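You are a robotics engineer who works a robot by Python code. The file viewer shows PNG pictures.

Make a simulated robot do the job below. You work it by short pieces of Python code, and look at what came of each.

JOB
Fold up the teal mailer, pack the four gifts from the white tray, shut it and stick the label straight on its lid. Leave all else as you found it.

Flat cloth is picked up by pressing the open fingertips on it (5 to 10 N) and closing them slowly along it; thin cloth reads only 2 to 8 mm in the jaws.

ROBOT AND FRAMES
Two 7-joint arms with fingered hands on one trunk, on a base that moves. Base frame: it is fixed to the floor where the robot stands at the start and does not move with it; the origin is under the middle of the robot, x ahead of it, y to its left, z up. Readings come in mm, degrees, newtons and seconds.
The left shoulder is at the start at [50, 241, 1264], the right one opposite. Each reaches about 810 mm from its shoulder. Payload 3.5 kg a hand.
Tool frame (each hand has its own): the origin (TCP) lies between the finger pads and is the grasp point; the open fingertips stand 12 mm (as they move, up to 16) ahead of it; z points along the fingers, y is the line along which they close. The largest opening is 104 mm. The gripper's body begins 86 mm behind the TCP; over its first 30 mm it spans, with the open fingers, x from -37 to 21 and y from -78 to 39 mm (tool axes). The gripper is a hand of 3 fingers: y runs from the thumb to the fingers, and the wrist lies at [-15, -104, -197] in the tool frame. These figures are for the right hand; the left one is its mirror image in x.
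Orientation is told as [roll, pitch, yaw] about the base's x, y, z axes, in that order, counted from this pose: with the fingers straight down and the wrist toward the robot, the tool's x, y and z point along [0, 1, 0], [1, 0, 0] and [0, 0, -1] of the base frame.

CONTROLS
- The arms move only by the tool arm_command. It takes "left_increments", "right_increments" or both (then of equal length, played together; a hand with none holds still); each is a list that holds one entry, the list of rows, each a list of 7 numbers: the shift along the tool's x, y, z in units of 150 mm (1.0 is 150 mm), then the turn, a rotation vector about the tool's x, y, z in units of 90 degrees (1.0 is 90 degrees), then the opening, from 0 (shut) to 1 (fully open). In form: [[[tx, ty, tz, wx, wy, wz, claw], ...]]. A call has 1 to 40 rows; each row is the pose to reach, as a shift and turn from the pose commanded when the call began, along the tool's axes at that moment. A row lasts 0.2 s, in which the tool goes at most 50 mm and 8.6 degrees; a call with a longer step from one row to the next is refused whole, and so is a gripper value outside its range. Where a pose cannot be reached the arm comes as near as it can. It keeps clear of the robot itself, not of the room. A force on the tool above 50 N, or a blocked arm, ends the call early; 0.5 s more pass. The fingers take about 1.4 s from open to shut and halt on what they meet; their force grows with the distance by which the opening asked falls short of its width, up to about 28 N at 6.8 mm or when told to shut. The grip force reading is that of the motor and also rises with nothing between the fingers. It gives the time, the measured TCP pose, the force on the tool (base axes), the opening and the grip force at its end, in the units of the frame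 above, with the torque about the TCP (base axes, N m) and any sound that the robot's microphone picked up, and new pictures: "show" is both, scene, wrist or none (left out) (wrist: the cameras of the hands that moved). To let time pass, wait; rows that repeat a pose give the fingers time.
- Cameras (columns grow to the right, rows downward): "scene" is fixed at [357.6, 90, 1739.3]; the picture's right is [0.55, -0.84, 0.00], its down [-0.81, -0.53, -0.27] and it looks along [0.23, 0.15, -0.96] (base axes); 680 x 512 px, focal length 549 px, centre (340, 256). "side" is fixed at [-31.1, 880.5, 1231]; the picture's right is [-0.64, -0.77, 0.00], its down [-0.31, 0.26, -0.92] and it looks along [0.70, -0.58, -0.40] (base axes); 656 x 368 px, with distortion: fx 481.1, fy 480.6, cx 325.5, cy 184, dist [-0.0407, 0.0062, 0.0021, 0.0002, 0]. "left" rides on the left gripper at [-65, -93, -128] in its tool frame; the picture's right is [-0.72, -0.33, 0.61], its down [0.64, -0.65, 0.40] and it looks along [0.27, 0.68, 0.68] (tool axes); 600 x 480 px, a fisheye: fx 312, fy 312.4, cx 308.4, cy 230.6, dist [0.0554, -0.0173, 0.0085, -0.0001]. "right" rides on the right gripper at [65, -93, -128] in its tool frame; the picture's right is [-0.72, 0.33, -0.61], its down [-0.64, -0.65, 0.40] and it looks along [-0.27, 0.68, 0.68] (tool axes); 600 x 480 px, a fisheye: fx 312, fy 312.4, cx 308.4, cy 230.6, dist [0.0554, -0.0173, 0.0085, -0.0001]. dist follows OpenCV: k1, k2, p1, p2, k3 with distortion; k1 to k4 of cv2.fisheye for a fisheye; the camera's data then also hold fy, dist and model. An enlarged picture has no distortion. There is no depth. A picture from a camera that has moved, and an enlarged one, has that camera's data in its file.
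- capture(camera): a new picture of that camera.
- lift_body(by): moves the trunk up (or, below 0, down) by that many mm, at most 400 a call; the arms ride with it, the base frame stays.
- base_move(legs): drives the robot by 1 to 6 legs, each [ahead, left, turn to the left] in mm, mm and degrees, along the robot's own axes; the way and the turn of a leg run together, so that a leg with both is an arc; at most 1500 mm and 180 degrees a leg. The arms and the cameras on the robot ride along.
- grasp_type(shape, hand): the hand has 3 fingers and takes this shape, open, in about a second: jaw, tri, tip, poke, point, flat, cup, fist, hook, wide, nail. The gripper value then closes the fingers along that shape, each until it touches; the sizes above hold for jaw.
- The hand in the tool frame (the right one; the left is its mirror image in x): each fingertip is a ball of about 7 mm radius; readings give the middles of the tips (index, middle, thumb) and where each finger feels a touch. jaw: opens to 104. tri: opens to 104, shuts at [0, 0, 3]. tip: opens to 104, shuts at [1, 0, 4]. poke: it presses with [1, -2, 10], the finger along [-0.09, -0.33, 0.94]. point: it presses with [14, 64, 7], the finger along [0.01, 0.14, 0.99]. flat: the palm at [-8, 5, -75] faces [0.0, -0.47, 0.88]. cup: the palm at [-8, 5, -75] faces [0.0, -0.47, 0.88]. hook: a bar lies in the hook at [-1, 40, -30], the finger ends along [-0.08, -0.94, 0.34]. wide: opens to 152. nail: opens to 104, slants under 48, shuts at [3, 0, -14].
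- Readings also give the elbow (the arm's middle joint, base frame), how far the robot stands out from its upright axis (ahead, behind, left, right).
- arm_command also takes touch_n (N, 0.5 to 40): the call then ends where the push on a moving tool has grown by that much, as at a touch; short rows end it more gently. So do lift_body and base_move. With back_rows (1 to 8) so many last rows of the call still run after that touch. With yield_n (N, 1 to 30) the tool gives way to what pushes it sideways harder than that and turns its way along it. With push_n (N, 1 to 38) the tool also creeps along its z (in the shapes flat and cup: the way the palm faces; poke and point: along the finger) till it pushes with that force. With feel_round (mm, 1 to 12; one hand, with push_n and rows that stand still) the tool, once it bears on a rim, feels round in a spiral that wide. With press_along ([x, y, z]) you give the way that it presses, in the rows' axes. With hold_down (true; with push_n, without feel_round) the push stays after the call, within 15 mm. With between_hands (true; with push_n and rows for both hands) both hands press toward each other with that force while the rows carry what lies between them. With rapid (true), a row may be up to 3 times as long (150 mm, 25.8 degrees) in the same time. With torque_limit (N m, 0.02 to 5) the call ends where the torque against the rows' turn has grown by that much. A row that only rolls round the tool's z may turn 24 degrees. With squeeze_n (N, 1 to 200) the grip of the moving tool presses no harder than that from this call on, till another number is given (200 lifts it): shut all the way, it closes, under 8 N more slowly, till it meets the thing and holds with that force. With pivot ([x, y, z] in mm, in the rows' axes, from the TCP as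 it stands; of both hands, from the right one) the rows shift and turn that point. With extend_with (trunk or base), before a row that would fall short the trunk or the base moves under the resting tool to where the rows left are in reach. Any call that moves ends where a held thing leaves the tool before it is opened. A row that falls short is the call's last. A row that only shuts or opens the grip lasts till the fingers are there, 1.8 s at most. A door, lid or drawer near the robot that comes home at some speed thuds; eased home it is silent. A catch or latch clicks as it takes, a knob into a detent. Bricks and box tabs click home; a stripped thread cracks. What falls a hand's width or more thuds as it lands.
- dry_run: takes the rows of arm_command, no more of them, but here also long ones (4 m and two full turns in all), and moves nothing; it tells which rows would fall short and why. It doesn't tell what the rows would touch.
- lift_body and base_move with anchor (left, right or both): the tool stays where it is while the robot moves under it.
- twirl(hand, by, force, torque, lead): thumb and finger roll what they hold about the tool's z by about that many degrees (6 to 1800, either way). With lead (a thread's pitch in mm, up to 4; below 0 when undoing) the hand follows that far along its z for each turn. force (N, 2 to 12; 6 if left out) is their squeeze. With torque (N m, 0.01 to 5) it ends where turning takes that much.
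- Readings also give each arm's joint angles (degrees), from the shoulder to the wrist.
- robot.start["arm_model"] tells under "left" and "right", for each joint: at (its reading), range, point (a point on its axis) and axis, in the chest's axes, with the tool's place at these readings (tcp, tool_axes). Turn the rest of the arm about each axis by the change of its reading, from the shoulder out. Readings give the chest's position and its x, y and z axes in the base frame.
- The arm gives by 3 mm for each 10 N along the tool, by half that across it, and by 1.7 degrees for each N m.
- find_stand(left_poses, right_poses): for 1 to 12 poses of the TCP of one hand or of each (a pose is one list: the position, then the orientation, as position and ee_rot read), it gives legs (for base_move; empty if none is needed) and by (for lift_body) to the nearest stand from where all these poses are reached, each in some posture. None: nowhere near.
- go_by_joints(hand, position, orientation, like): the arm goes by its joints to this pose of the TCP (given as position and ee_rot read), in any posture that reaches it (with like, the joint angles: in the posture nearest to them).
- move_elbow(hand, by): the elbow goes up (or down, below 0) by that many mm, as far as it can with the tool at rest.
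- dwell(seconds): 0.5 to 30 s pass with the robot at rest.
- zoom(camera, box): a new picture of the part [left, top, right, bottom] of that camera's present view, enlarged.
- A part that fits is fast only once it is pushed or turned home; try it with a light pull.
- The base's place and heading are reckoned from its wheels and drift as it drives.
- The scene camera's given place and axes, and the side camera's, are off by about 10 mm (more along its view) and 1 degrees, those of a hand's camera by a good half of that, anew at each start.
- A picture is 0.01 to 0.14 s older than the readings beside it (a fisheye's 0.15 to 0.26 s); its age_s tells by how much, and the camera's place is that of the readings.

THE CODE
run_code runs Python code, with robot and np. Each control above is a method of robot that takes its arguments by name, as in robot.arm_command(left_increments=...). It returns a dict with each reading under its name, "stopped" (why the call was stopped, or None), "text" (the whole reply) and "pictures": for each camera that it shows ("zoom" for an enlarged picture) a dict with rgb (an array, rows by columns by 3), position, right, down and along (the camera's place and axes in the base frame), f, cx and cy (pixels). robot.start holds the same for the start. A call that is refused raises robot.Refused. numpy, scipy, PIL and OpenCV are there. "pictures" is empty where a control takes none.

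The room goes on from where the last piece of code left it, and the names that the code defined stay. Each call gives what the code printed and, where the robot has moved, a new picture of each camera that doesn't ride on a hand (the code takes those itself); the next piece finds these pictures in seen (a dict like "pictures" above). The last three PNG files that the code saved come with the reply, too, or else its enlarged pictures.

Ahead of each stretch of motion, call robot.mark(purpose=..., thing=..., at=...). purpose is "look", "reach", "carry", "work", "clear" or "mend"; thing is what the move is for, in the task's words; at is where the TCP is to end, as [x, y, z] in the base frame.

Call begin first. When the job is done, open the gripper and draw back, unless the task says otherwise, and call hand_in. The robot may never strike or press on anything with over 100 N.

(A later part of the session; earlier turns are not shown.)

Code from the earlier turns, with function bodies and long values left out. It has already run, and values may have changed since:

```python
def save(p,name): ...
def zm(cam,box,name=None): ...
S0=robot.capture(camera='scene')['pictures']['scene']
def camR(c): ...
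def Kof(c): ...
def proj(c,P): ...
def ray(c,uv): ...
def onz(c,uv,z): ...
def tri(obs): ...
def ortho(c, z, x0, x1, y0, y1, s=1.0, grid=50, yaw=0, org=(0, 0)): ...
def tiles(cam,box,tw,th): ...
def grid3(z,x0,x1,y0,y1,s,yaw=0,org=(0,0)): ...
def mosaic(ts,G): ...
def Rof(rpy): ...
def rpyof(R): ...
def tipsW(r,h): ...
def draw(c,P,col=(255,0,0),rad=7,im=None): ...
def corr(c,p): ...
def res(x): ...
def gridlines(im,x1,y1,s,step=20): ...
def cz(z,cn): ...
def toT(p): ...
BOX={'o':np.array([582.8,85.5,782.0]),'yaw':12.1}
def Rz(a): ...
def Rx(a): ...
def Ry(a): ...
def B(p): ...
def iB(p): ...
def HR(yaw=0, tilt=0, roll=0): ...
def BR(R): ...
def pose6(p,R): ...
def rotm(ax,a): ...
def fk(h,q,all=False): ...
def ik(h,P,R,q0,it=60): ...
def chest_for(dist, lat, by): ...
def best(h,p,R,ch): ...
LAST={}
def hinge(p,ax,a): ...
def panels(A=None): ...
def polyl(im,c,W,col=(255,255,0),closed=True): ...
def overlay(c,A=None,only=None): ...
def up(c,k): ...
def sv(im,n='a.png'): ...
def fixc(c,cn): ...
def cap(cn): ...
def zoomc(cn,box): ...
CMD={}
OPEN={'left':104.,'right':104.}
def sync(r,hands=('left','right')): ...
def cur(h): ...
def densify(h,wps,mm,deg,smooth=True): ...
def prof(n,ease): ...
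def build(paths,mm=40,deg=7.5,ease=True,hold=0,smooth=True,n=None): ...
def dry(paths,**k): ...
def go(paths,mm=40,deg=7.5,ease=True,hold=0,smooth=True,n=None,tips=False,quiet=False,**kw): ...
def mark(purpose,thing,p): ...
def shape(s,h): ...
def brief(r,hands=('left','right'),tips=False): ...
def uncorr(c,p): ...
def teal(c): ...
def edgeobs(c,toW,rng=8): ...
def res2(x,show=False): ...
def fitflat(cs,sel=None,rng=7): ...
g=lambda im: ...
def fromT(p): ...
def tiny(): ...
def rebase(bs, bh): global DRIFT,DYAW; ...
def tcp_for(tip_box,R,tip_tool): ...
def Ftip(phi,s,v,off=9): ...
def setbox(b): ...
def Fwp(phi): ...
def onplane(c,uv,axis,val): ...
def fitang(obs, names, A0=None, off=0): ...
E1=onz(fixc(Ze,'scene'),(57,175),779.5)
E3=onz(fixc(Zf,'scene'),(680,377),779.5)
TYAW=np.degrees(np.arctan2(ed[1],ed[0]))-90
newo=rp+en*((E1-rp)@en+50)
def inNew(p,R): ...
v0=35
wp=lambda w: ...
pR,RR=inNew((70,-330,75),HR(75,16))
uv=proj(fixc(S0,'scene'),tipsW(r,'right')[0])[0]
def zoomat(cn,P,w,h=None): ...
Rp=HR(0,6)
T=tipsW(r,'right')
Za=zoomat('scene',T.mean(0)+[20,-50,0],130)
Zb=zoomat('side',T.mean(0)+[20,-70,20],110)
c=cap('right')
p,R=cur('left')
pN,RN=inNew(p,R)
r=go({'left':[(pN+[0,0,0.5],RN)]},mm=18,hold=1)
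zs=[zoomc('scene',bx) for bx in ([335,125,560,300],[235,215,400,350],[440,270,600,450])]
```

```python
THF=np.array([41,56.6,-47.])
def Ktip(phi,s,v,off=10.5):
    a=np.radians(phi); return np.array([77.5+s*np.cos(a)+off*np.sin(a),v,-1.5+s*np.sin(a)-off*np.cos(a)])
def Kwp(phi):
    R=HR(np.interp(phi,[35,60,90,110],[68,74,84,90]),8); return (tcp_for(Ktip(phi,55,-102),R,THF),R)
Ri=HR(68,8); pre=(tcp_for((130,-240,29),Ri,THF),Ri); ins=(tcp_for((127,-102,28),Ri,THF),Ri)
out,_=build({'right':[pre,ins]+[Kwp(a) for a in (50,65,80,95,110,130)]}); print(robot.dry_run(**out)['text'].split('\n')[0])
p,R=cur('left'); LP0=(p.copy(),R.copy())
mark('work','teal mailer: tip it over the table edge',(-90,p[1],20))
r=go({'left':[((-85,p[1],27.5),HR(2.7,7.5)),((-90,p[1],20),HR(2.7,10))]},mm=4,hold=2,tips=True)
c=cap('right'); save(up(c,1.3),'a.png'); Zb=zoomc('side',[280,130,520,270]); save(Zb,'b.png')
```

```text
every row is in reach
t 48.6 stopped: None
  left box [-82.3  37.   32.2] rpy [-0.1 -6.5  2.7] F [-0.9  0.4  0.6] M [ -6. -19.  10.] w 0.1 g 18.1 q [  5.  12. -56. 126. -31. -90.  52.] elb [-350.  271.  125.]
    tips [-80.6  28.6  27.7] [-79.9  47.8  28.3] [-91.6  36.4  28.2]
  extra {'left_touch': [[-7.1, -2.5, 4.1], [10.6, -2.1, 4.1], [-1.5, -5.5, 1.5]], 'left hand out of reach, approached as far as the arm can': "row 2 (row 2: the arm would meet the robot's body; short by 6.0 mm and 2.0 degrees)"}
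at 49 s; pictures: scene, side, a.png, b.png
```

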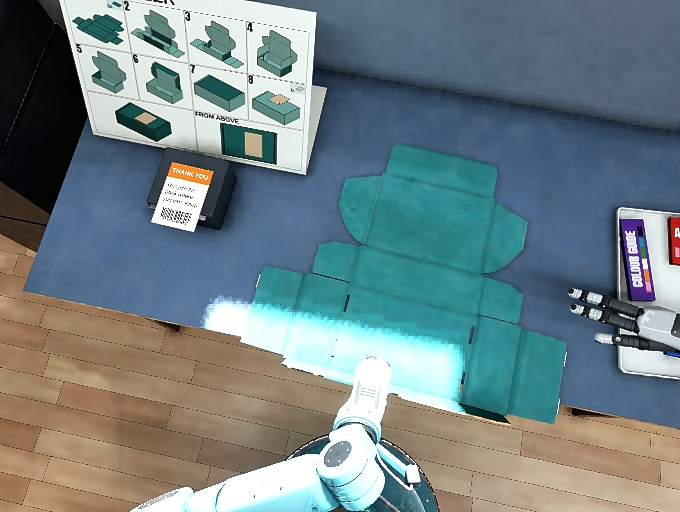

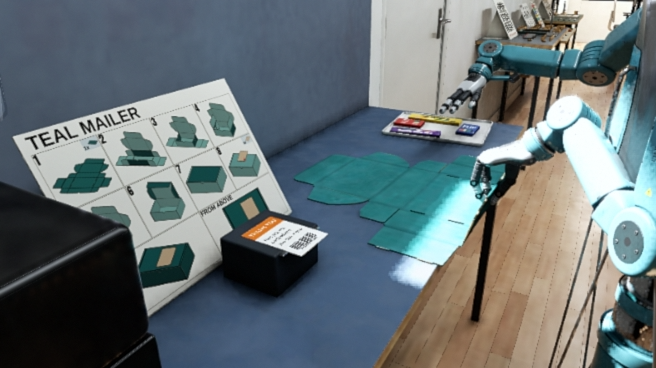

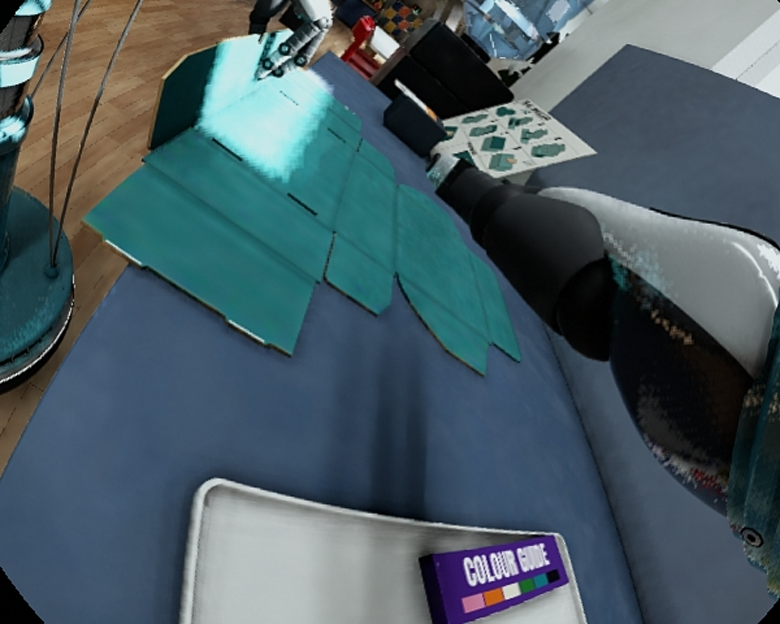

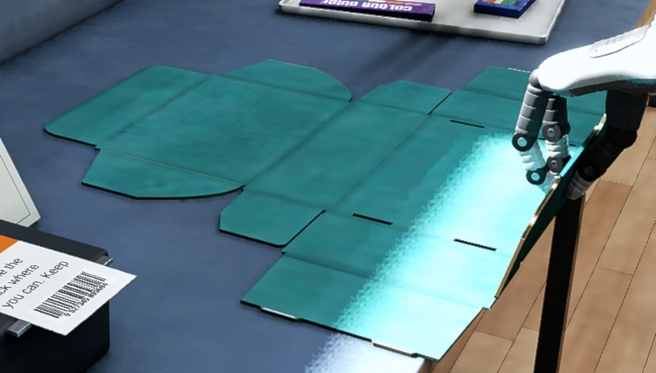

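```python
def go(paths,mm=40,deg=7.5,ease=True,hold=0,smooth=True,n=None,tips=False,quiet=False,check=False,**kw):
    out,poses=build(paths,mm,deg,ease,hold,smooth,n)
    if check:
        t=robot.dry_run(**out)['text'].split('\n')[0]
        if 'every row' not in t: raise RuntimeError(t)
    r=robot.arm_command(**out,**kw)
    short=any('out of reach' in k for k in r)
    for h,(P,R,O) in poses.items():
        if r['stopped'] or short or any(k in kw for k in('push_n','yield_n')):
            sync(r,[h]); OPEN[h]=float(O[-1]) if abs(O[-1]-OPEN[h])<1e-6 or not (r['stopped'] or short) else r[h+'_grip_width']
        else: CMD[h]=(B(P[-1]),BR(R[-1])); OPEN[h]=float(O[-1])
    LAST['r']=r
    if not quiet or r['stopped'] or short: brief(r,list(paths),tips)
    return r
sync(r,['left'])
r=go({'left':[((-84,p[1],27),HR(2.7,4)),((-88,p[1],20),HR(2.7,1.5))]},mm=4,hold=2,tips=True,check=True)
c=cap('right'); save(up(c,1.3),'a.png'); Zb=zoomc('side',[280,130,520,270]); save(Zb,'b.png')
```

```text
t 50.1 stopped: None
  left box [-86.7  36.1  22.3] rpy [ 0.  -1.7  2.9] F [0.3 0.4 5.9] M [  3. -85.   0.] w 0.1 g 18.6 q [  6.  12. -54. 125. -26. -92.  52.] elb [-346.  264.  124.]
    tips [-85.4  27.8  17.7] [-84.   45.9  19.3] [-98.7  35.   19.1]
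  extra {'left_mean force': [0.11, -0.24, 5.82], 'left_touch': [[-7.7, -3.1, 5.2], [9.9, -0.6, 3.8], [-1.5, -6.1, 1.9]], 'right_mean force': [-0.31, -0.34, 0.14]}
at 50 s; pictures: scene, side, a.png, b.png
```

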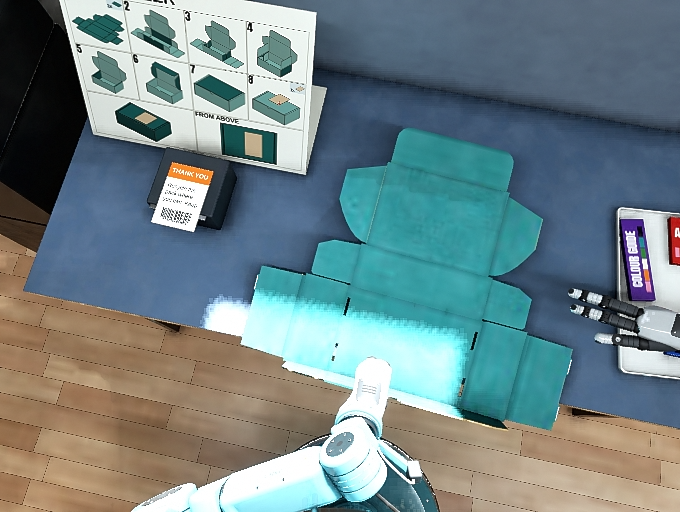

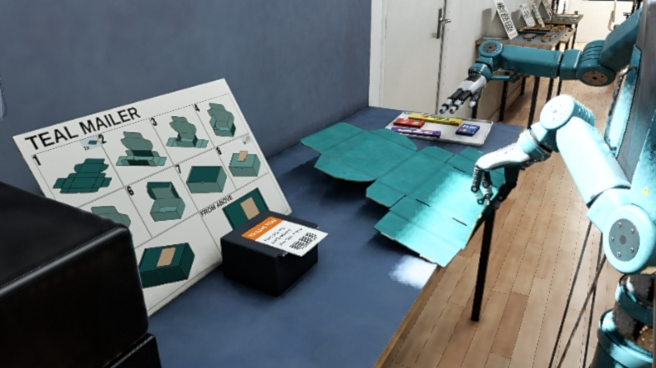

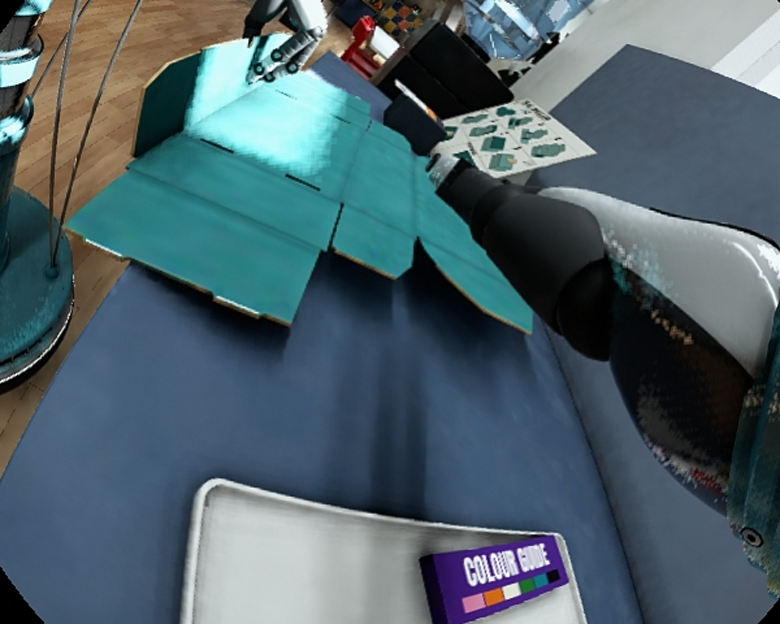

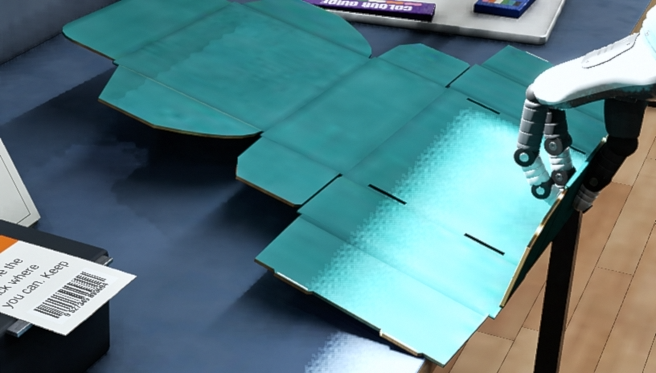

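```python
Sc=cap('scene'); c13=up(c,1.3)
for n_,a,b_ in [('ear near',(333,250),(526,329)),('ear far',(398,276),(532,295)),('side back',(290,322),(572,347)),('dust far',(531,332),(543,219))]:
    p_,e=tri([(c13,a),(Sc,b_)]); print(n_,iB(p_),e)
```

```text
ear near [  66.7 -193.3   29. ] [1.8, 1.8]
ear far [ 120.7 -188.9   41.2] [5.0, 5.0]
side back [  55.4 -274.2   24.3] [3.4, 3.4]
dust far [ 251.4 -178.1   70.2] [1.9, 1.9]
at 50 s; pictures: none, as the robot has not moved
```

```python
Ri=HR(70,11); pre=(tcp_for((122,-250,27),Ri,THF),Ri); ins=(tcp_for((121,-104,24),Ri,THF),Ri)
mark('reach','teal mailer: under the back wall',ins[0])
r=go({'right':[(tcp_for((112,-272,70),HR(73,13),THF),HR(73,13)),pre,(tcp_for((122,-200,24),Ri,THF),Ri),ins]},mm=25,hold=1,tips=True,check=True); brief(r,['left'])
c=cap('right'); save(up(c,1.3),'a.png'); Zb=zoomc('side',[280,110,520,250]); save(Zb,'b.png')
```

```text
t 53.4 stopped: None
  right box [ 142.6 -161.3  -30.4] rpy [  0.1 -11.   70.1] F [-1.1 -0.6 -1. ] M [54. 35. 10.] w 96.1 g 0.1 q [ 42.  20. -29.  56.  78. -62. -73.] elb [-162. -340.  199.]
    tips [161.6 -72.9  11.7] [186.7 -70.3   8.7] [ 121.9 -104.5   27.2]
  extra {'left_touch': [[-8.2, -2.6, 4.7], [11.0, -2.4, 3.1], [-0.9, -5.3, 2.7]]}
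t 53.4 stopped: None
  left box [-87.2  35.7  20.7] rpy [ 0.1 -1.4  2.7] F [0.6 0.4 0.1] M [-47. -47.  10.] w 0.1 g 18.0 q [  6.  12. -54. 125. -26. -92.  52.] elb [-348.  263.  127.]
  extra {'left_touch': [[-8.2, -2.6, 4.7], [11.0, -2.4, 3.1], [-0.9, -5.3, 2.7]]}
at 53 s; pictures: scene, side, a.png, b.png
```

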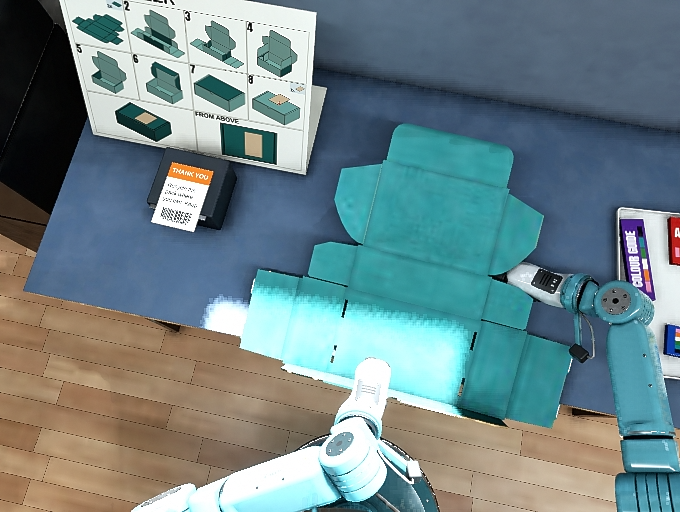

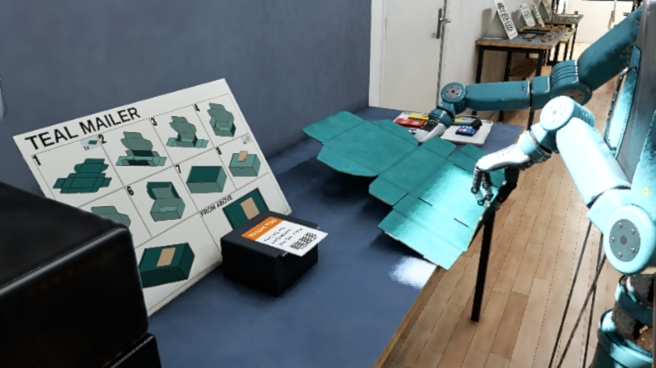

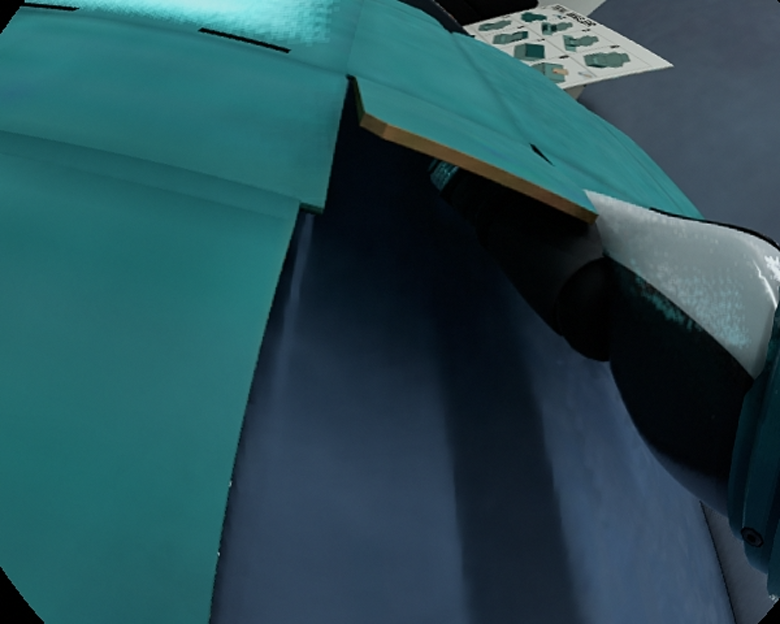

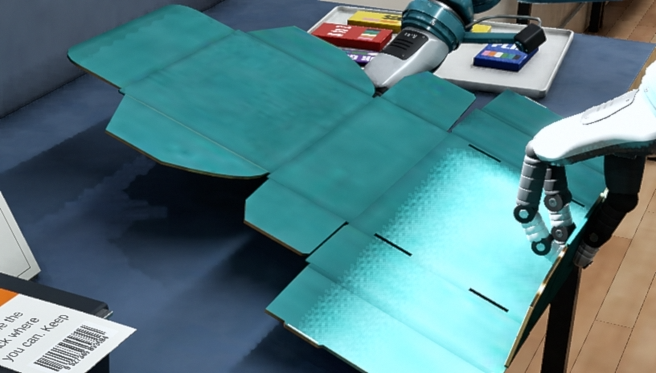

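```python
mark('work','teal mailer: hold the base down',(-68,33,3))
r=go({'left':[((-80,35.5,28),HR(2.7,3))]},mm=5,quiet=True)
r=go({'left':[((-74,35,26),HR(2,5),50),((-68,33,19),HR(1,8),104),((-68,33,6),HR(1,8),104)]},mm=6,check=True,quiet=True)
r=go({'left':[(None,)]},n=1,ease=False,hold=4,push_n=24,hold_down=True,tips=True); brief(r,['right'])
zs=[zoomc('scene',bx) for bx in ([235,230,400,380],[440,290,600,450])]; b=fitflat(zs,sel=lambda p:abs(p[1])>200,rng=12)
sv(overlay(zoomc('scene',[230,110,620,440]),{'K':40}),'a.png'); Zb=zoomc('side',[280,90,520,250]); sv(overlay(Zb,{'K':40}),'b.png')
```

```text
t 58.7 stopped: None
  left box [-60.5  32.6   5.2] rpy [ -0.1 -11.3   1.1] F [ 1.5  0.3 21.7] M [  138. -1458.   -10.] w 97.2 g 0.0 q [  6.  14. -57. 119. -34. -80.  57.] elb [-349.  277.  127.]
    tips [-3.3 27.6 13.2] [ 5.2 45.1 16.9] [-118.8   31.8   -8.2]
  extra {'left_mean force': [-3.75, -0.64, 17.29], 'left_still pressing with': 24, 'left_touch': [[-5.3, 58.4, 8.5], [9.1, 70.7, 9.5], None], 'right_mean force': [2.74, -0.34, -6.28], 'right_touch': [[16.0, 68.9, -62.4], None, [48.3, 56.4, -51.8]]}
t 58.7 stopped: None
  right box [ 141.3 -162.3  -33.8] rpy [ -0.1 -10.4  69.7] F [ 2.  -1.3 -7.2] M [-218.   73. -110.] w 96.1 g 0.1 q [ 42.  20. -30.  56.  77. -61. -73.] elb [-160. -339.  203.]
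  extra {'left_mean force': [-3.75, -0.64, 17.29], 'left_still pressing with': 24, 'left_touch': [[-5.3, 58.4, 8.5], [9.1, 70.7, 9.5], None], 'right_mean force': [2.74, -0.34, -6.28], 'right_touch': [[16.0, 68.9, -62.4], None, [48.3, 56.4, -51.8]]}
n 17 rms 0.42 shift [18.9 -3.2  0. ] dyaw 4.69
at 60 s; pictures: scene, side, a.png, b.png
```

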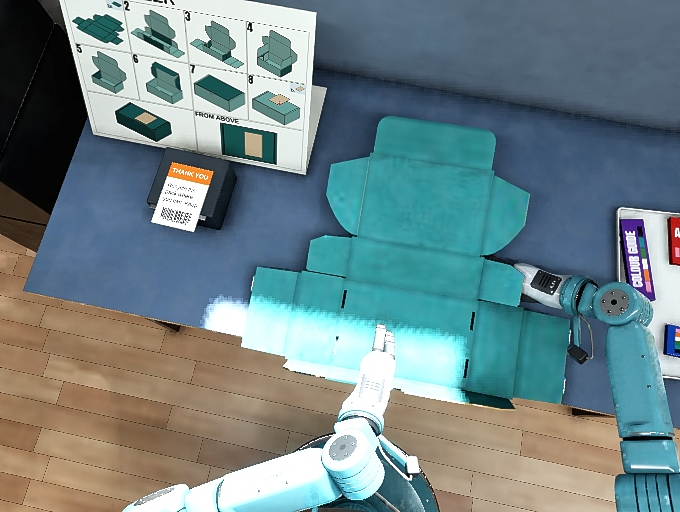

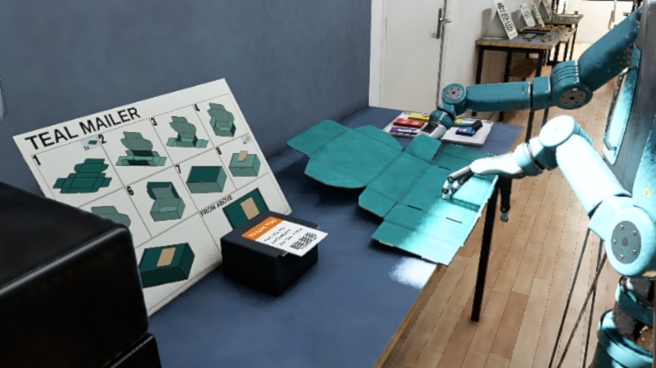

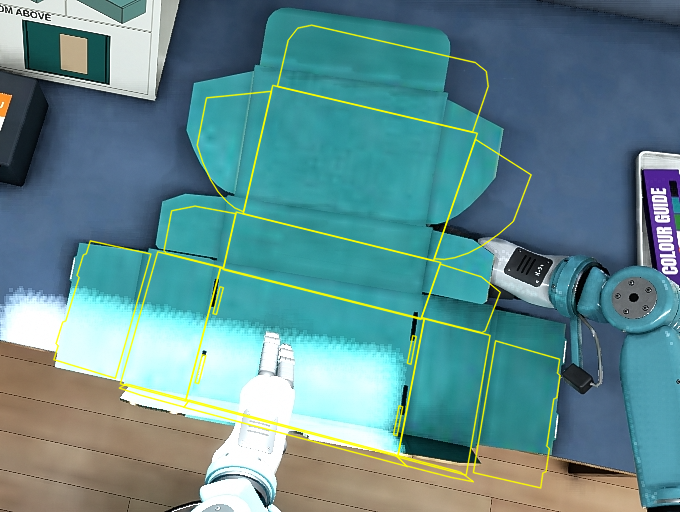

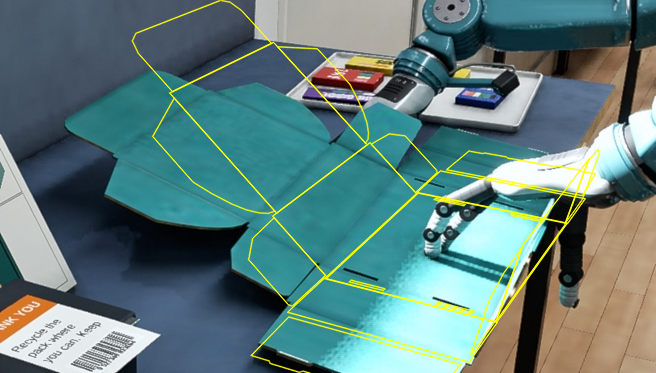

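```python
p,R=cur('left')
mark('mend','teal mailer: draw it back to the edge',p+[-19,0,-5])
r=go({'left':[(p+[-19,0,-4],HR(1,9))]},mm=5,hold=3,push_n=22,hold_down=True,tips=True,check=True); brief(r,['right'],tips=True)
Zs1=zoomc('scene',[235,230,600,450]); sv(overlay(Zs1,{'K':40},['base','SL','SR','IL','IR','slotL40','slotL-40','slotR40','slotR-40']),'a.png'); Zb=zoomc('side',[340,130,520,270]); sv(overlay(Zb,{'K':40},['base','SL','SR','IL','IR','slotL40','slotL-40','slotR40','slotR-40']),'b.png')
```

```text
t 62.3 stopped: None
  left box [-79.1  30.2   9.8] rpy [ 0.3 -9.1  1. ] F [ 4.   0.3 23.2] M [  216. -1347.  -100.] w 101.4 g 0.0 q [  4.  14. -57. 122. -34. -83.  55.] elb [-357.  276.  127.]
    tips [-19.9  25.4  16.9] [-23.3  42.2  14. ] [-137.9   29.6   -1.3]
  extra {'left_mean force': [4.53, 1.59, 24.45], 'left_still pressing with': 22, 'left_touch': [None, [10.5, 57.4, 11.5], None], 'right_mean force': [0.34, -1.32, -5.36], 'right_touch': [None, None, [40.9, 55.6, -54.2]]}
t 62.3 stopped: None
  right box [ 142.6 -161.3  -31.8] rpy [ -0.3 -10.8  70.2] F [ 0.3 -0.5 -5.8] M [-98. -73.  50.] w 0.1 g 0.0 q [ 42.  20. -30.  56.  78. -61. -73.] elb [-161. -341.  202.]
    tips [161.8 -71.8  11.3] [186.4 -70.2   7. ] [ 120.  -103.4   25.4]
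  extra {'left_mean force': [4.53, 1.59, 24.45], 'left_still pressing with': 22, 'left_touch': [None, [10.5, 57.4, 11.5], None], 'right_mean force': [0.34, -1.32, -5.36], 'right_touch': [None, None, [40.9, 55.6, -54.2]]}
at 62 s; pictures: scene, side, a.png, b.png
```

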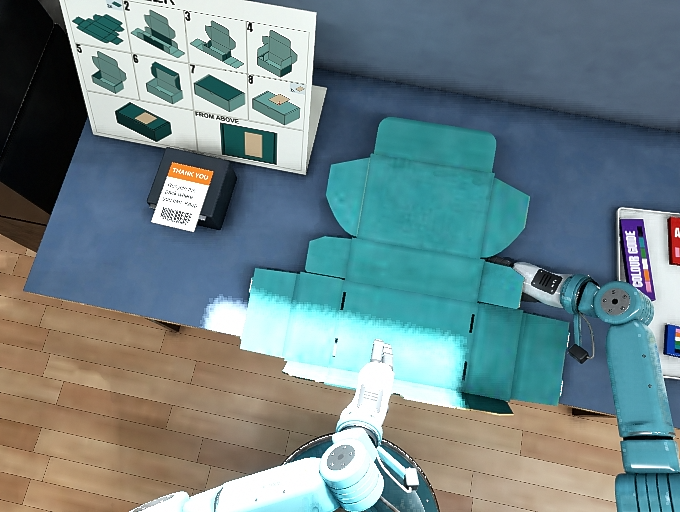

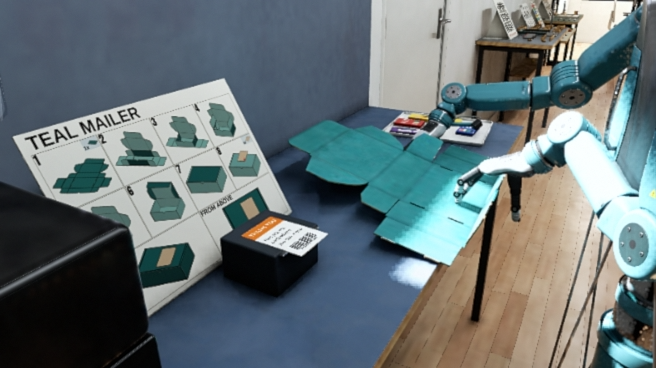

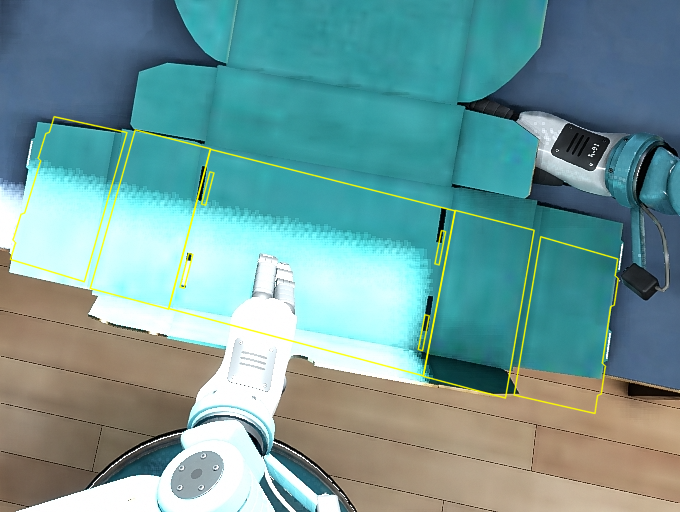

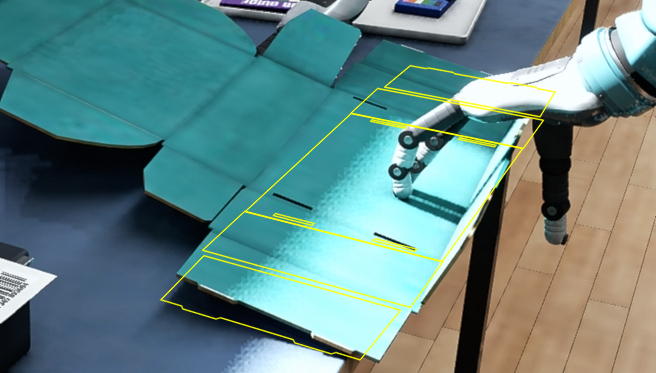

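```python
for n_,a,b_ in [('LB',(203,183),(293,202)),('LF',(187,270),(395,242)),('RB',(441,224),(370,104)),('RF',(428,312),(461,126)),('earR near',(531,195),(361,29)),('earL near',(131,126),(211,222)),('sideL back',(38,122),(177,274)),('sideL front',(9,274),(377,361)),('sideR back',(622,223),(385,41))]:
    p_,e=tri([(Zs1,a),(Zb,b_)]); print(n_,iB(p_),e)
c=cap('right'); save(c,'a.png'); c=cap('left'); save(c,'b.png')
```

```text
LB [ 40.2 116.9  17.4] [0.5, 0.5]
LF [-39.7 111.6   2.4] [0.2, 0.2]
RB [  57.3 -104.9   18.9] [0.8, 0.8]
RF [ -23.7 -109.7   13.2] [1.3, 1.3]
earR near [  92.5 -167.7   66.3] [0.7, 0.7]
earL near [ 73.4 195.2  25.9] [1.5, 1.5]
sideL back [ 56.1 280.9  28.4] [0.1, 0.1]
sideL front [-82.7 271.    1.4] [1.6, 1.6]
sideR back [  97.8 -263.5   25.3] [1.1, 1.1]
at 62 s; pictures: a.png, b.png
```

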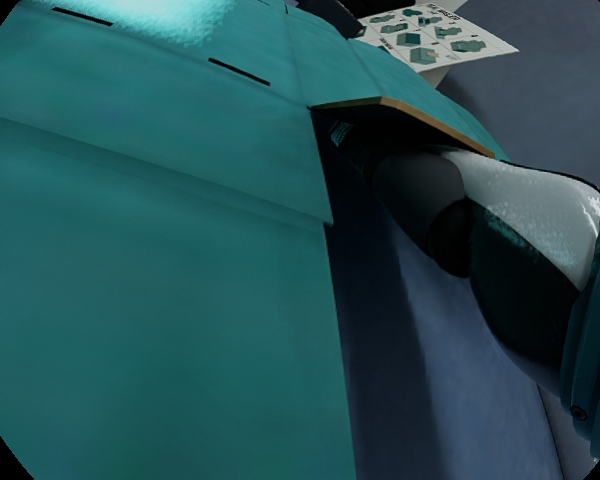

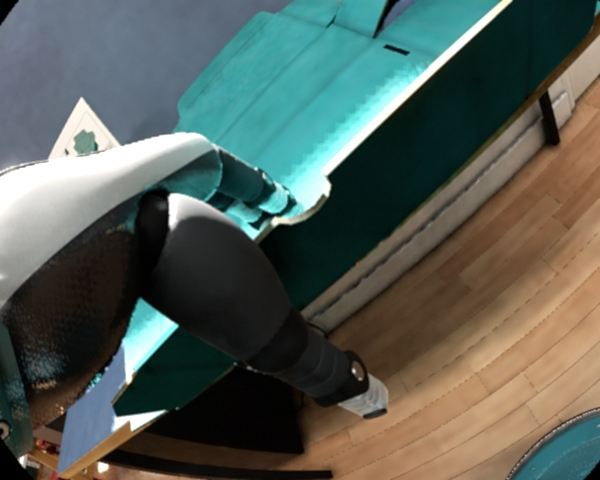

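```python
mark('mend','teal mailer: hold the base flat',(-54,30,7))
r=go({'left':[((-78,30,20),HR(1,6)),((-66,30,25),HR(1,4)),((-55,30,24),HR(1,3)),((-56,30,7),HR(1,2))]},mm=8,check=True,quiet=True)
r=go({'left':[(None,)]},n=1,ease=False,hold=5,push_n=30,hold_down=True,tips=True); brief(r,['right'],tips=True)
Zs1=zoomc('scene',[235,230,600,450]); Zb=zoomc('side',[340,130,520,270]); sv(np.vstack([Zs1['rgb'][60:420],np.pad(Zb['rgb'],((0,0),(0,24),(0,0)))]))
```

```text
t 64.9 stopped: stopped in row 8 (left hand): the force on the tool passed its limit at 50 N (the readings are from after the stop); the commanded pose is now the measured one
  left box [-58.8  29.2  14.3] rpy [-0.4 -4.1  1.4] F [-0.4  0.   7.4] M [ -34. -452.    0.] w 93.0 g 0.0 q [  8.  10. -52. 120. -26. -87.  50.] elb [-335.  258.  126.]
  extra {'left_touch': [[-10.3, 59.8, 9.1], None, [-3.4, -30.8, -54.3]], 'right_touch': [None, [-9.4, 105.3, -14.0], [43.4, 58.6, -55.5]], 'stops so far': '1, the hardest at 50 N', 'stopped in row 8 (left hand)': 'the force on the tool passed its limit at 50 N (the readings are from after the stop); the commanded pose is now the measured one'}
t 66.8 stopped: None
  left box [-56.3  30.1  16.4] rpy [-0.4 -4.2  1.3] F [1.9 1.  9.3] M [  86. -629.  -20.] w 99.1 g 0.0 q [  8.  10. -52. 120. -25. -87.  50.] elb [-334.  261.  124.]
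    tips [ 3.4 25.2 17.7] [ 2.6 42.7 16.8] [-115.8   28.5   11.6]
  extra {'left_mean force': [1.72, 0.68, 8.84], 'left_still pressing with': 30, 'left_touch': [None, [8.0, 61.5, 11.4], [-4.1, -30.7, -55.7]], 'right_mean force': [-0.01, -0.58, -2.37], 'right_touch': [None, [-10.6, 104.9, -14.0], [42.9, 60.1, -52.1]], 'stops so far': '1, the hardest at 50 N'}
t 66.8 stopped: None
  right box [ 142.1 -163.   -34.8] rpy [ -0.8 -10.1  70. ] F [-0.5 -0.  -2.9] M [-25. -76.  40.] w 0.1 g 0.1 q [ 42.  20. -30.  56.  77. -60. -73.] elb [-160. -340.  198.]
    tips [161.7 -72.4   7.9] [186.5 -72.    3.2] [ 119.9 -103.9   21. ]
  extra {'left_mean force': [1.72, 0.68, 8.84], 'left_still pressing with': 30, 'left_touch': [None, [8.0, 61.5, 11.4], [-4.1, -30.7, -55.7]], 'right_mean force': [-0.01, -0.58, -2.37], 'right_touch': [None, [-10.6, 104.9, -14.0], [42.9, 60.1, -52.1]], 'stops so far': '1, the hardest at 50 N'}
at 67 s; hardest force stop 50 N; pictures: scene, side, a.png
```

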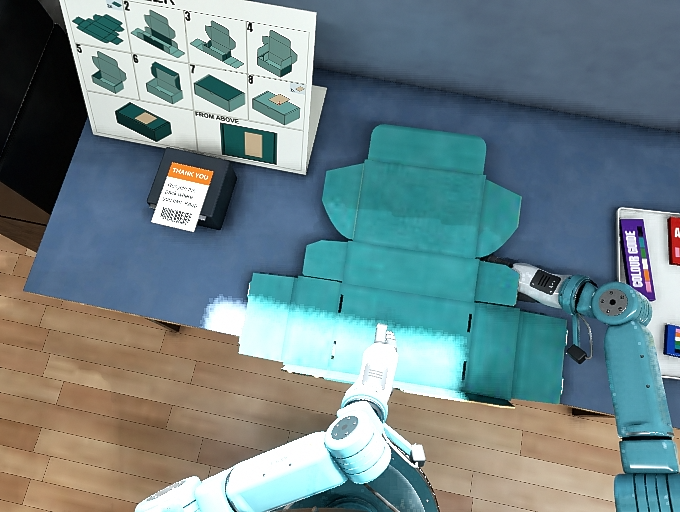

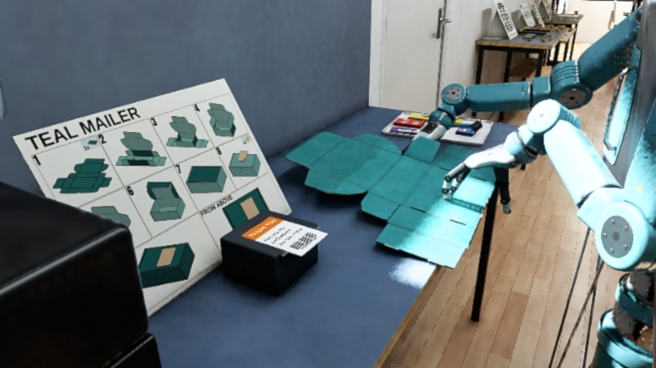

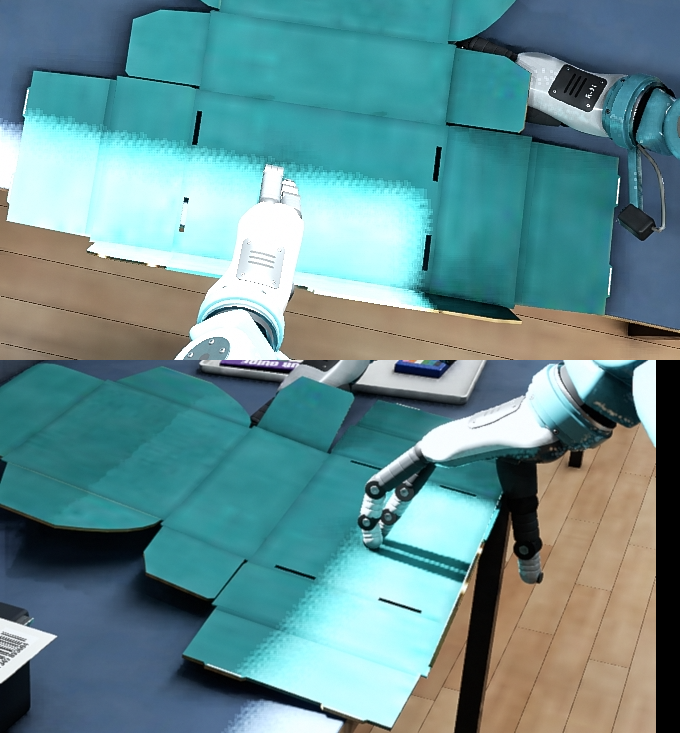

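```python
sync(LAST['r'])
for n_,a,b_ in [('LB',(198,188),(296,212)),('LF',(184,275),(400,246)),('RB',(438,225),(372,106)),('RF',(427,312),(459,129))]:
    p_,e=tri([(Zs1,a),(Zb,b_)]); print(n_,iB(p_),e)
mark('mend','teal mailer: hold the base flat',(-68,30,0))
r=go({'left':[((-62,30,14.5),HR(1,7)),((-66,30,8),HR(1,9)),((-70,30,1),HR(1,8)),((-73,30,-4),HR(1,7))]},mm=3,check=True,touch_n=28,tips=True); brief(r,['right'],tips=True)
Zs1=zoomc('scene',[235,230,600,450]); Zb=zoomc('side',[340,130,520,270]); sv(np.vstack([Zs1['rgb'][60:420],np.pad(Zb['rgb'],((0,0),(0,24),(0,0)))]))
```

```text
LB [ 35.7 120.6  11.5] [0.3, 0.3]
LF [-44.4 113.3   1.1] [0.1, 0.1]
RB [  55.2 -102.7   18.3] [1.4, 1.4]
RF [ -23.  -109.3   10.2] [0.7, 0.7]
t 70.0 stopped: None
  left box [-67.3  29.7   2. ] rpy [  0.  -11.1   1.3] F [ 5.4  3.7 33.6] M [  328. -2248.   160.] w 97.3 g 0.0 q [  4.  13. -56. 119. -36. -79.  56.] elb [-362.  273.  127.]
    tips [-8.2 24.7 10.4] [-1.1 42.3 13.4] [-123.8   28.4  -10.3]
  extra {'left_touch': [[-6.2, 58.6, 7.9], [9.6, 69.0, 9.2], [-8.8, -20.3, -69.3]], 'right_touch': [None, [-10.8, 107.9, -15.6], [48.4, 57.9, -49.3]], 'stops so far': '1, the hardest at 50 N'}
t 70.0 stopped: None
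  right box [ 141.7 -164.5  -38.2] rpy [ -1.1 -10.1  70. ] F [ 2.4 -5.  -6.5] M [ -63. -411.   60.] w 0.1 g 0.0 q [ 41.  20. -30.  56.  77. -60. -74.] elb [-162. -338.  202.]
    tips [161.2 -73.9   4.4] [186.7 -71.6   1.3] [ 117.4 -106.9   16.3]
  extra {'left_touch': [[-6.2, 58.6, 7.9], [9.6, 69.0, 9.2], [-8.8, -20.3, -69.3]], 'right_touch': [None, [-10.8, 107.9, -15.6], [48.4, 57.9, -49.3]], 'stops so far': '1, the hardest at 50 N'}
at 70 s; pictures: scene, side, a.png
```

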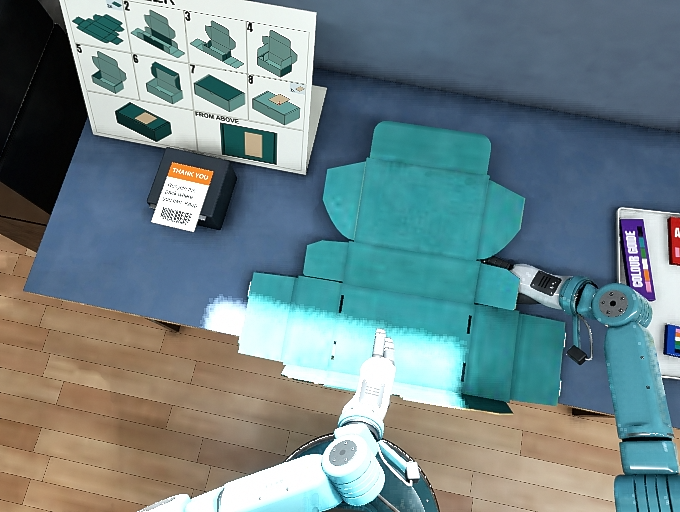

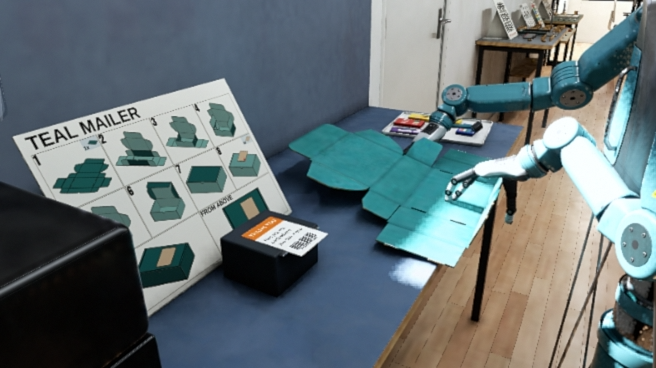

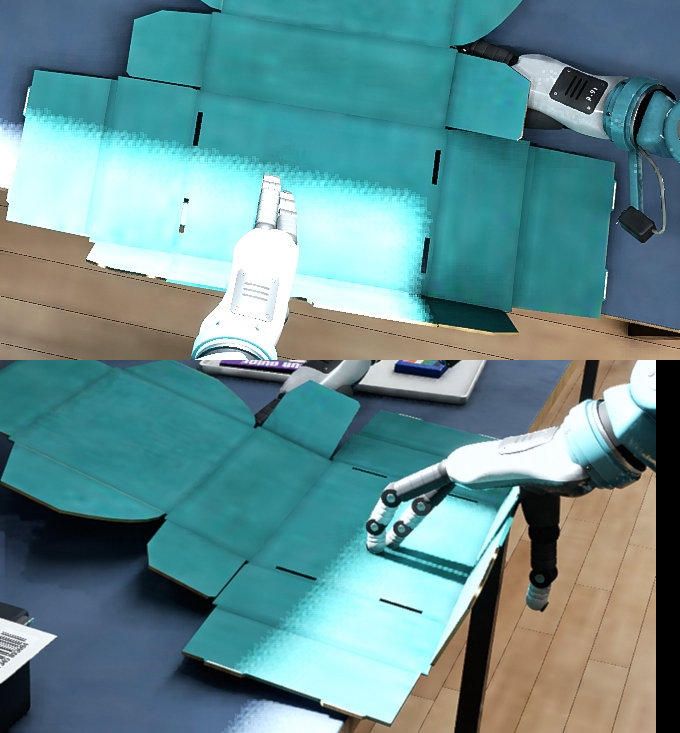

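```python
Zr=zoomc('right',[200,30,460,250]); sv(g(draw(Zr,tipsW(r,'right'))),'a.png')
for n_,a,b_ in [('LB',(198,189),(296,212)),('LF',(184,277),(400,246)),('RB',(436,227),(372,110)),('RF',(426,315),(462,132)),('lid crease L',(207,72),(165,157)),('lid crease R',(455,106),(255,69)),('back crease R',(445,188),(331,99)),('back crease L',(194,147),(245,203)),('sideR back',(615,222),(377,52))]:
    p_,e=tri([(Zs1,a),(Zb,b_)]); print(n_,iB(p_),e)
```

```text
LB [ 35.3 120.5  11.4] [0.2, 0.2]
LF [-45.3 113.    0.9] [1.0, 1.0]
RB [  54.1 -101.8   14.8] [0.9, 0.9]
RF [ -25.8 -109.4    7.9] [0.9, 0.9]
lid crease L [139.6 138.6  40.2] [0.2, 0.2]
lid crease R [166.  -93.6  35.6] [0.7, 0.7]
back crease R [  92.4 -102.4   17.2] [0.1, 0.1]
back crease L [ 72.2 133.9  15.4] [0.2, 0.2]
sideR back [ 102.2 -261.3   12.9] [0.8, 0.8]
at 72 s; pictures: a.png
```

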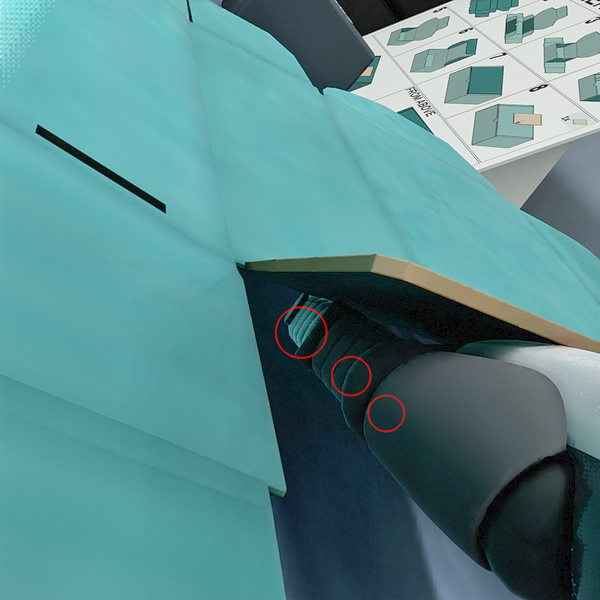

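```python
BOX['o']=B((4.8,5.6,0)); BOX['yaw']+=5.0
brief(LAST['r'],tips=True)
def Kwp(phi,s=58):
    R=HR(np.interp(phi,[30,60,90,110],[64,71,82,88]),10); return (tcp_for(Ktip(phi,s,-101),R,THF),R)
out,_=build({'right':[Kwp(a) for a in (32,50,65,80,95,110,130)]}); print(robot.dry_run(**out)['text'].split('\n')[0])
mark('work','teal mailer: lift the back wall',Kwp(34)[0])
r=go({'right':[Kwp(34)]},mm=6,hold=2,check=True,tips=True); brief(r,['left'],tips=True)
Zs1=zoomc('scene',[235,230,600,450]); Zb=zoomc('side',[340,130,520,270]); sv(np.vstack([overlay(Zs1,{'K':32})[60:420],np.pad(overlay(Zb,{'K':32}),((0,0),(0,24),(0,0)))]))
```

```text
t 70.0 stopped: None
  left box [-69.7  30.2   2. ] rpy [  0.  -11.1  -3.7] F [ 5.7  3.2 33.6] M [  131. -2268.   160.] w 97.3 g 0.0 q [  4.  13. -56. 119. -36. -79.  56.] elb [-343.  298.  127.]
    tips [-11.3  20.2  10.4] [-2.7 37.1 13.4] [-126.1   34.   -10.3]
  right box [ 121.5 -181.4  -38.2] rpy [ -1.1 -10.1  65. ] F [ 2.  -5.2 -6.5] M [ -98. -404.   60.] w 0.1 g 0.0 q [ 41.  20. -30.  56.  77. -60. -74.] elb [-196. -328.  202.]
    tips [148.9 -92.8   4.4] [174.5 -92.7   1.3] [ 102.4 -121.9   16.3]
  extra {'left_touch': [[-6.2, 58.6, 7.9], [9.6, 69.0, 9.2], [-8.8, -20.3, -69.3]], 'right_touch': [None, [-10.8, 107.9, -15.6], [48.4, 57.9, -49.3]], 'stops so far': '1, the hardest at 50 N'}
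every row is in reach
t 74.8 stopped: None
  right box [ 147.1 -162.3  -35. ] rpy [ -0.7 -10.2  65.3] F [-1.9 -6.1 -5.7] M [ 126. -490.  240.] w 0.1 g 0.1 q [ 48.  14. -30.  44.  77. -60. -78.] elb [-167. -305.  217.]
    tips [174.1 -73.7   7.9] [198.8 -75.8   2.7] [ 130.9 -102.7   21.9]
  extra {'left_mean force': [6.51, 8.61, 35.38], 'left_touch': [[-7.8, 56.3, 9.2], [10.1, 61.8, 10.1], None], 'right_mean force': [0.17, -5.88, -5.46], 'right_touch': [None, [-10.9, 105.0, -14.0], [45.3, 58.8, -51.2]], 'stops so far': '1, the hardest at 50 N'}
t 74.8 stopped: None
  left box [-67.8  32.1   2.7] rpy [  0.1 -11.2  -2.9] F [ 9.7  4.5 36.6] M [  155. -2213.   340.] w 98.9 g 0.1 q [  4.  13. -55. 119. -36. -79.  56.] elb [-339.  296.  127.]
    tips [-15.5  23.7   8.9] [-8.  40.7 12.5] [-126.    35.   -11.4]
  extra {'left_mean force': [6.51, 8.61, 35.38], 'left_touch': [[-7.8, 56.3, 9.2], [10.1, 61.8, 10.1], None], 'right_mean force': [0.17, -5.88, -5.46], 'right_touch': [None, [-10.9, 105.0, -14.0], [45.3, 58.8, -51.2]], 'stops so far': '1, the hardest at 50 N'}
at 75 s; pictures: scene, side, a.png
```

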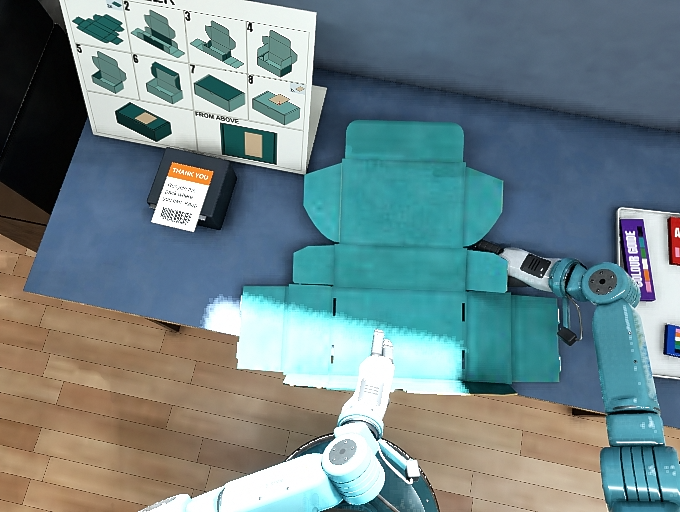

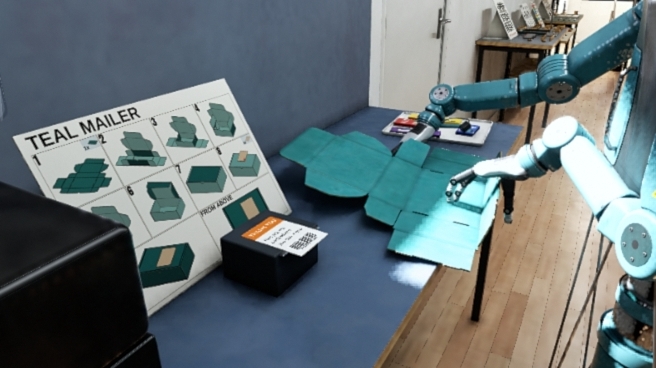

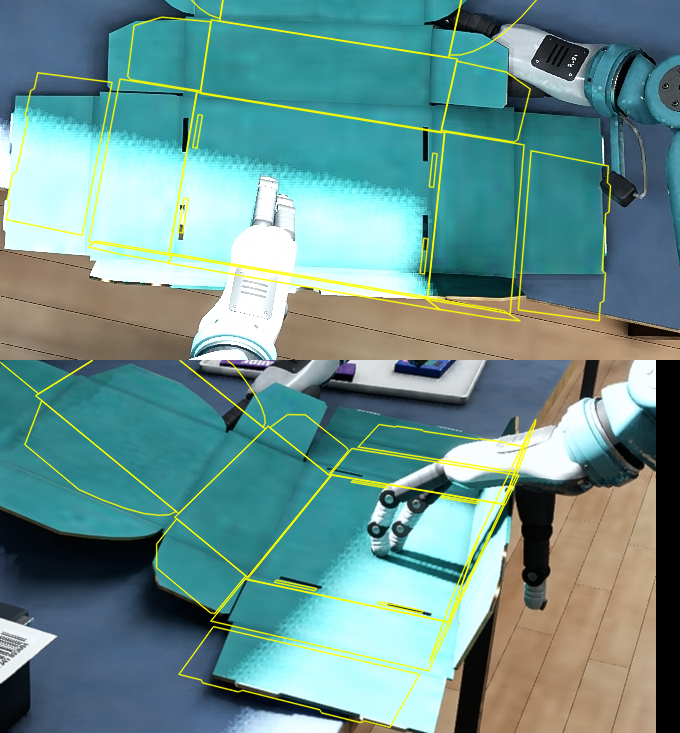

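```python
Q=[]
for n_,a,b_ in [('LB',(185,195),(297,222)),('LF',(181,282),(409,251)),('RB',(425,205),(345,110)),('RF',(425,294),(440,131))]:
    p_,e=tri([(Zs1,a),(Zb,b_)]); Q.append(iB(p_)); print(n_,iB(p_),e)
Q=np.array(Q); v=Q[0]+Q[1]-Q[2]-Q[3]; dy=np.degrees(np.arctan2(-v[0],v[1])); print(Q.mean(0),dy)
m=Q.mean(0); m[2]=0; BOX['o']=B(m); BOX['yaw']+=dy; print(BOX,TYAW,iB(E1),iB(E3),'old centre',iB(newo))
brief(LAST['r'],tips=True); print([ (iB(c_[0]),rpyof(Rz(-BOX['yaw'])@c_[1])) for c_ in CMD.values()])
sv(np.vstack([overlay(Zs1,{'K':15,'F':80})[60:420],np.pad(overlay(Zb,{'K':15}),((0,0),(0,24),(0,0)))]))
```

```text
LB [ 34.5 123.2   9. ] [1.5, 1.5]
LF [-46.5 113.3  -0.6] [0.2, 0.2]
RB [ 59.8 -98.8  15.4] [0.5, 0.4]
RF [ -21.9 -109.4    6.5] [1.1, 1.1]
[6.5 7.1 7.6] 6.402178568410274
{'o': array([518.6,  71.4, 783. ]), 'yaw': np.float64(29.776502762843034)} 21.19234505723746 [ 41.2 670.4  -3.5] [-131.6 -474.5   -3.5] old centre [-10.3  -5.8   0. ]
t 74.8 stopped: None
  left box [-71.   33.2   2.7] rpy [  0.1 -11.2  -9.3] F [10.1  3.4 36.6] M [  -93. -2216.   340.] w 98.9 g 0.1 q [  4.  13. -55. 119. -36. -79.  56.] elb [-312.  326.  127.]
    tips [-19.9  19.    8.9] [-10.6  35.   12.5] [-128.5   42.5  -11.4]
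  right box [ 120.9 -184.   -35. ] rpy [ -0.7 -10.2  58.9] F [-2.5 -5.8 -5.7] M [  70. -501.  240.] w 0.1 g 0.1 q [ 48.  14. -30.  44.  77. -60. -78.] elb [-207. -291.  217.]
    tips [157.6 -99.    7.9] [ 181.9 -103.8    2.7] [ 111.4 -123.    21.9]
  extra {'left_mean force': [6.51, 8.61, 35.38], 'left_touch': [[-7.8, 56.3, 9.2], [10.1, 61.8, 10.1], None], 'right_mean force': [0.17, -5.88, -5.46], 'right_touch': [None, [-10.9, 105.0, -14.0], [45.3, 58.8, -51.2]], 'stops so far': '1, the hardest at 50 N'}
[(array([-78.6,  33. ,  -4. ]), array([ -0. ,  -7. , -10.4])), (array([ 122.3, -183.3,  -33.9]), array([  0. , -10. ,  58.5]))]
at 75 s; pictures: a.png
```

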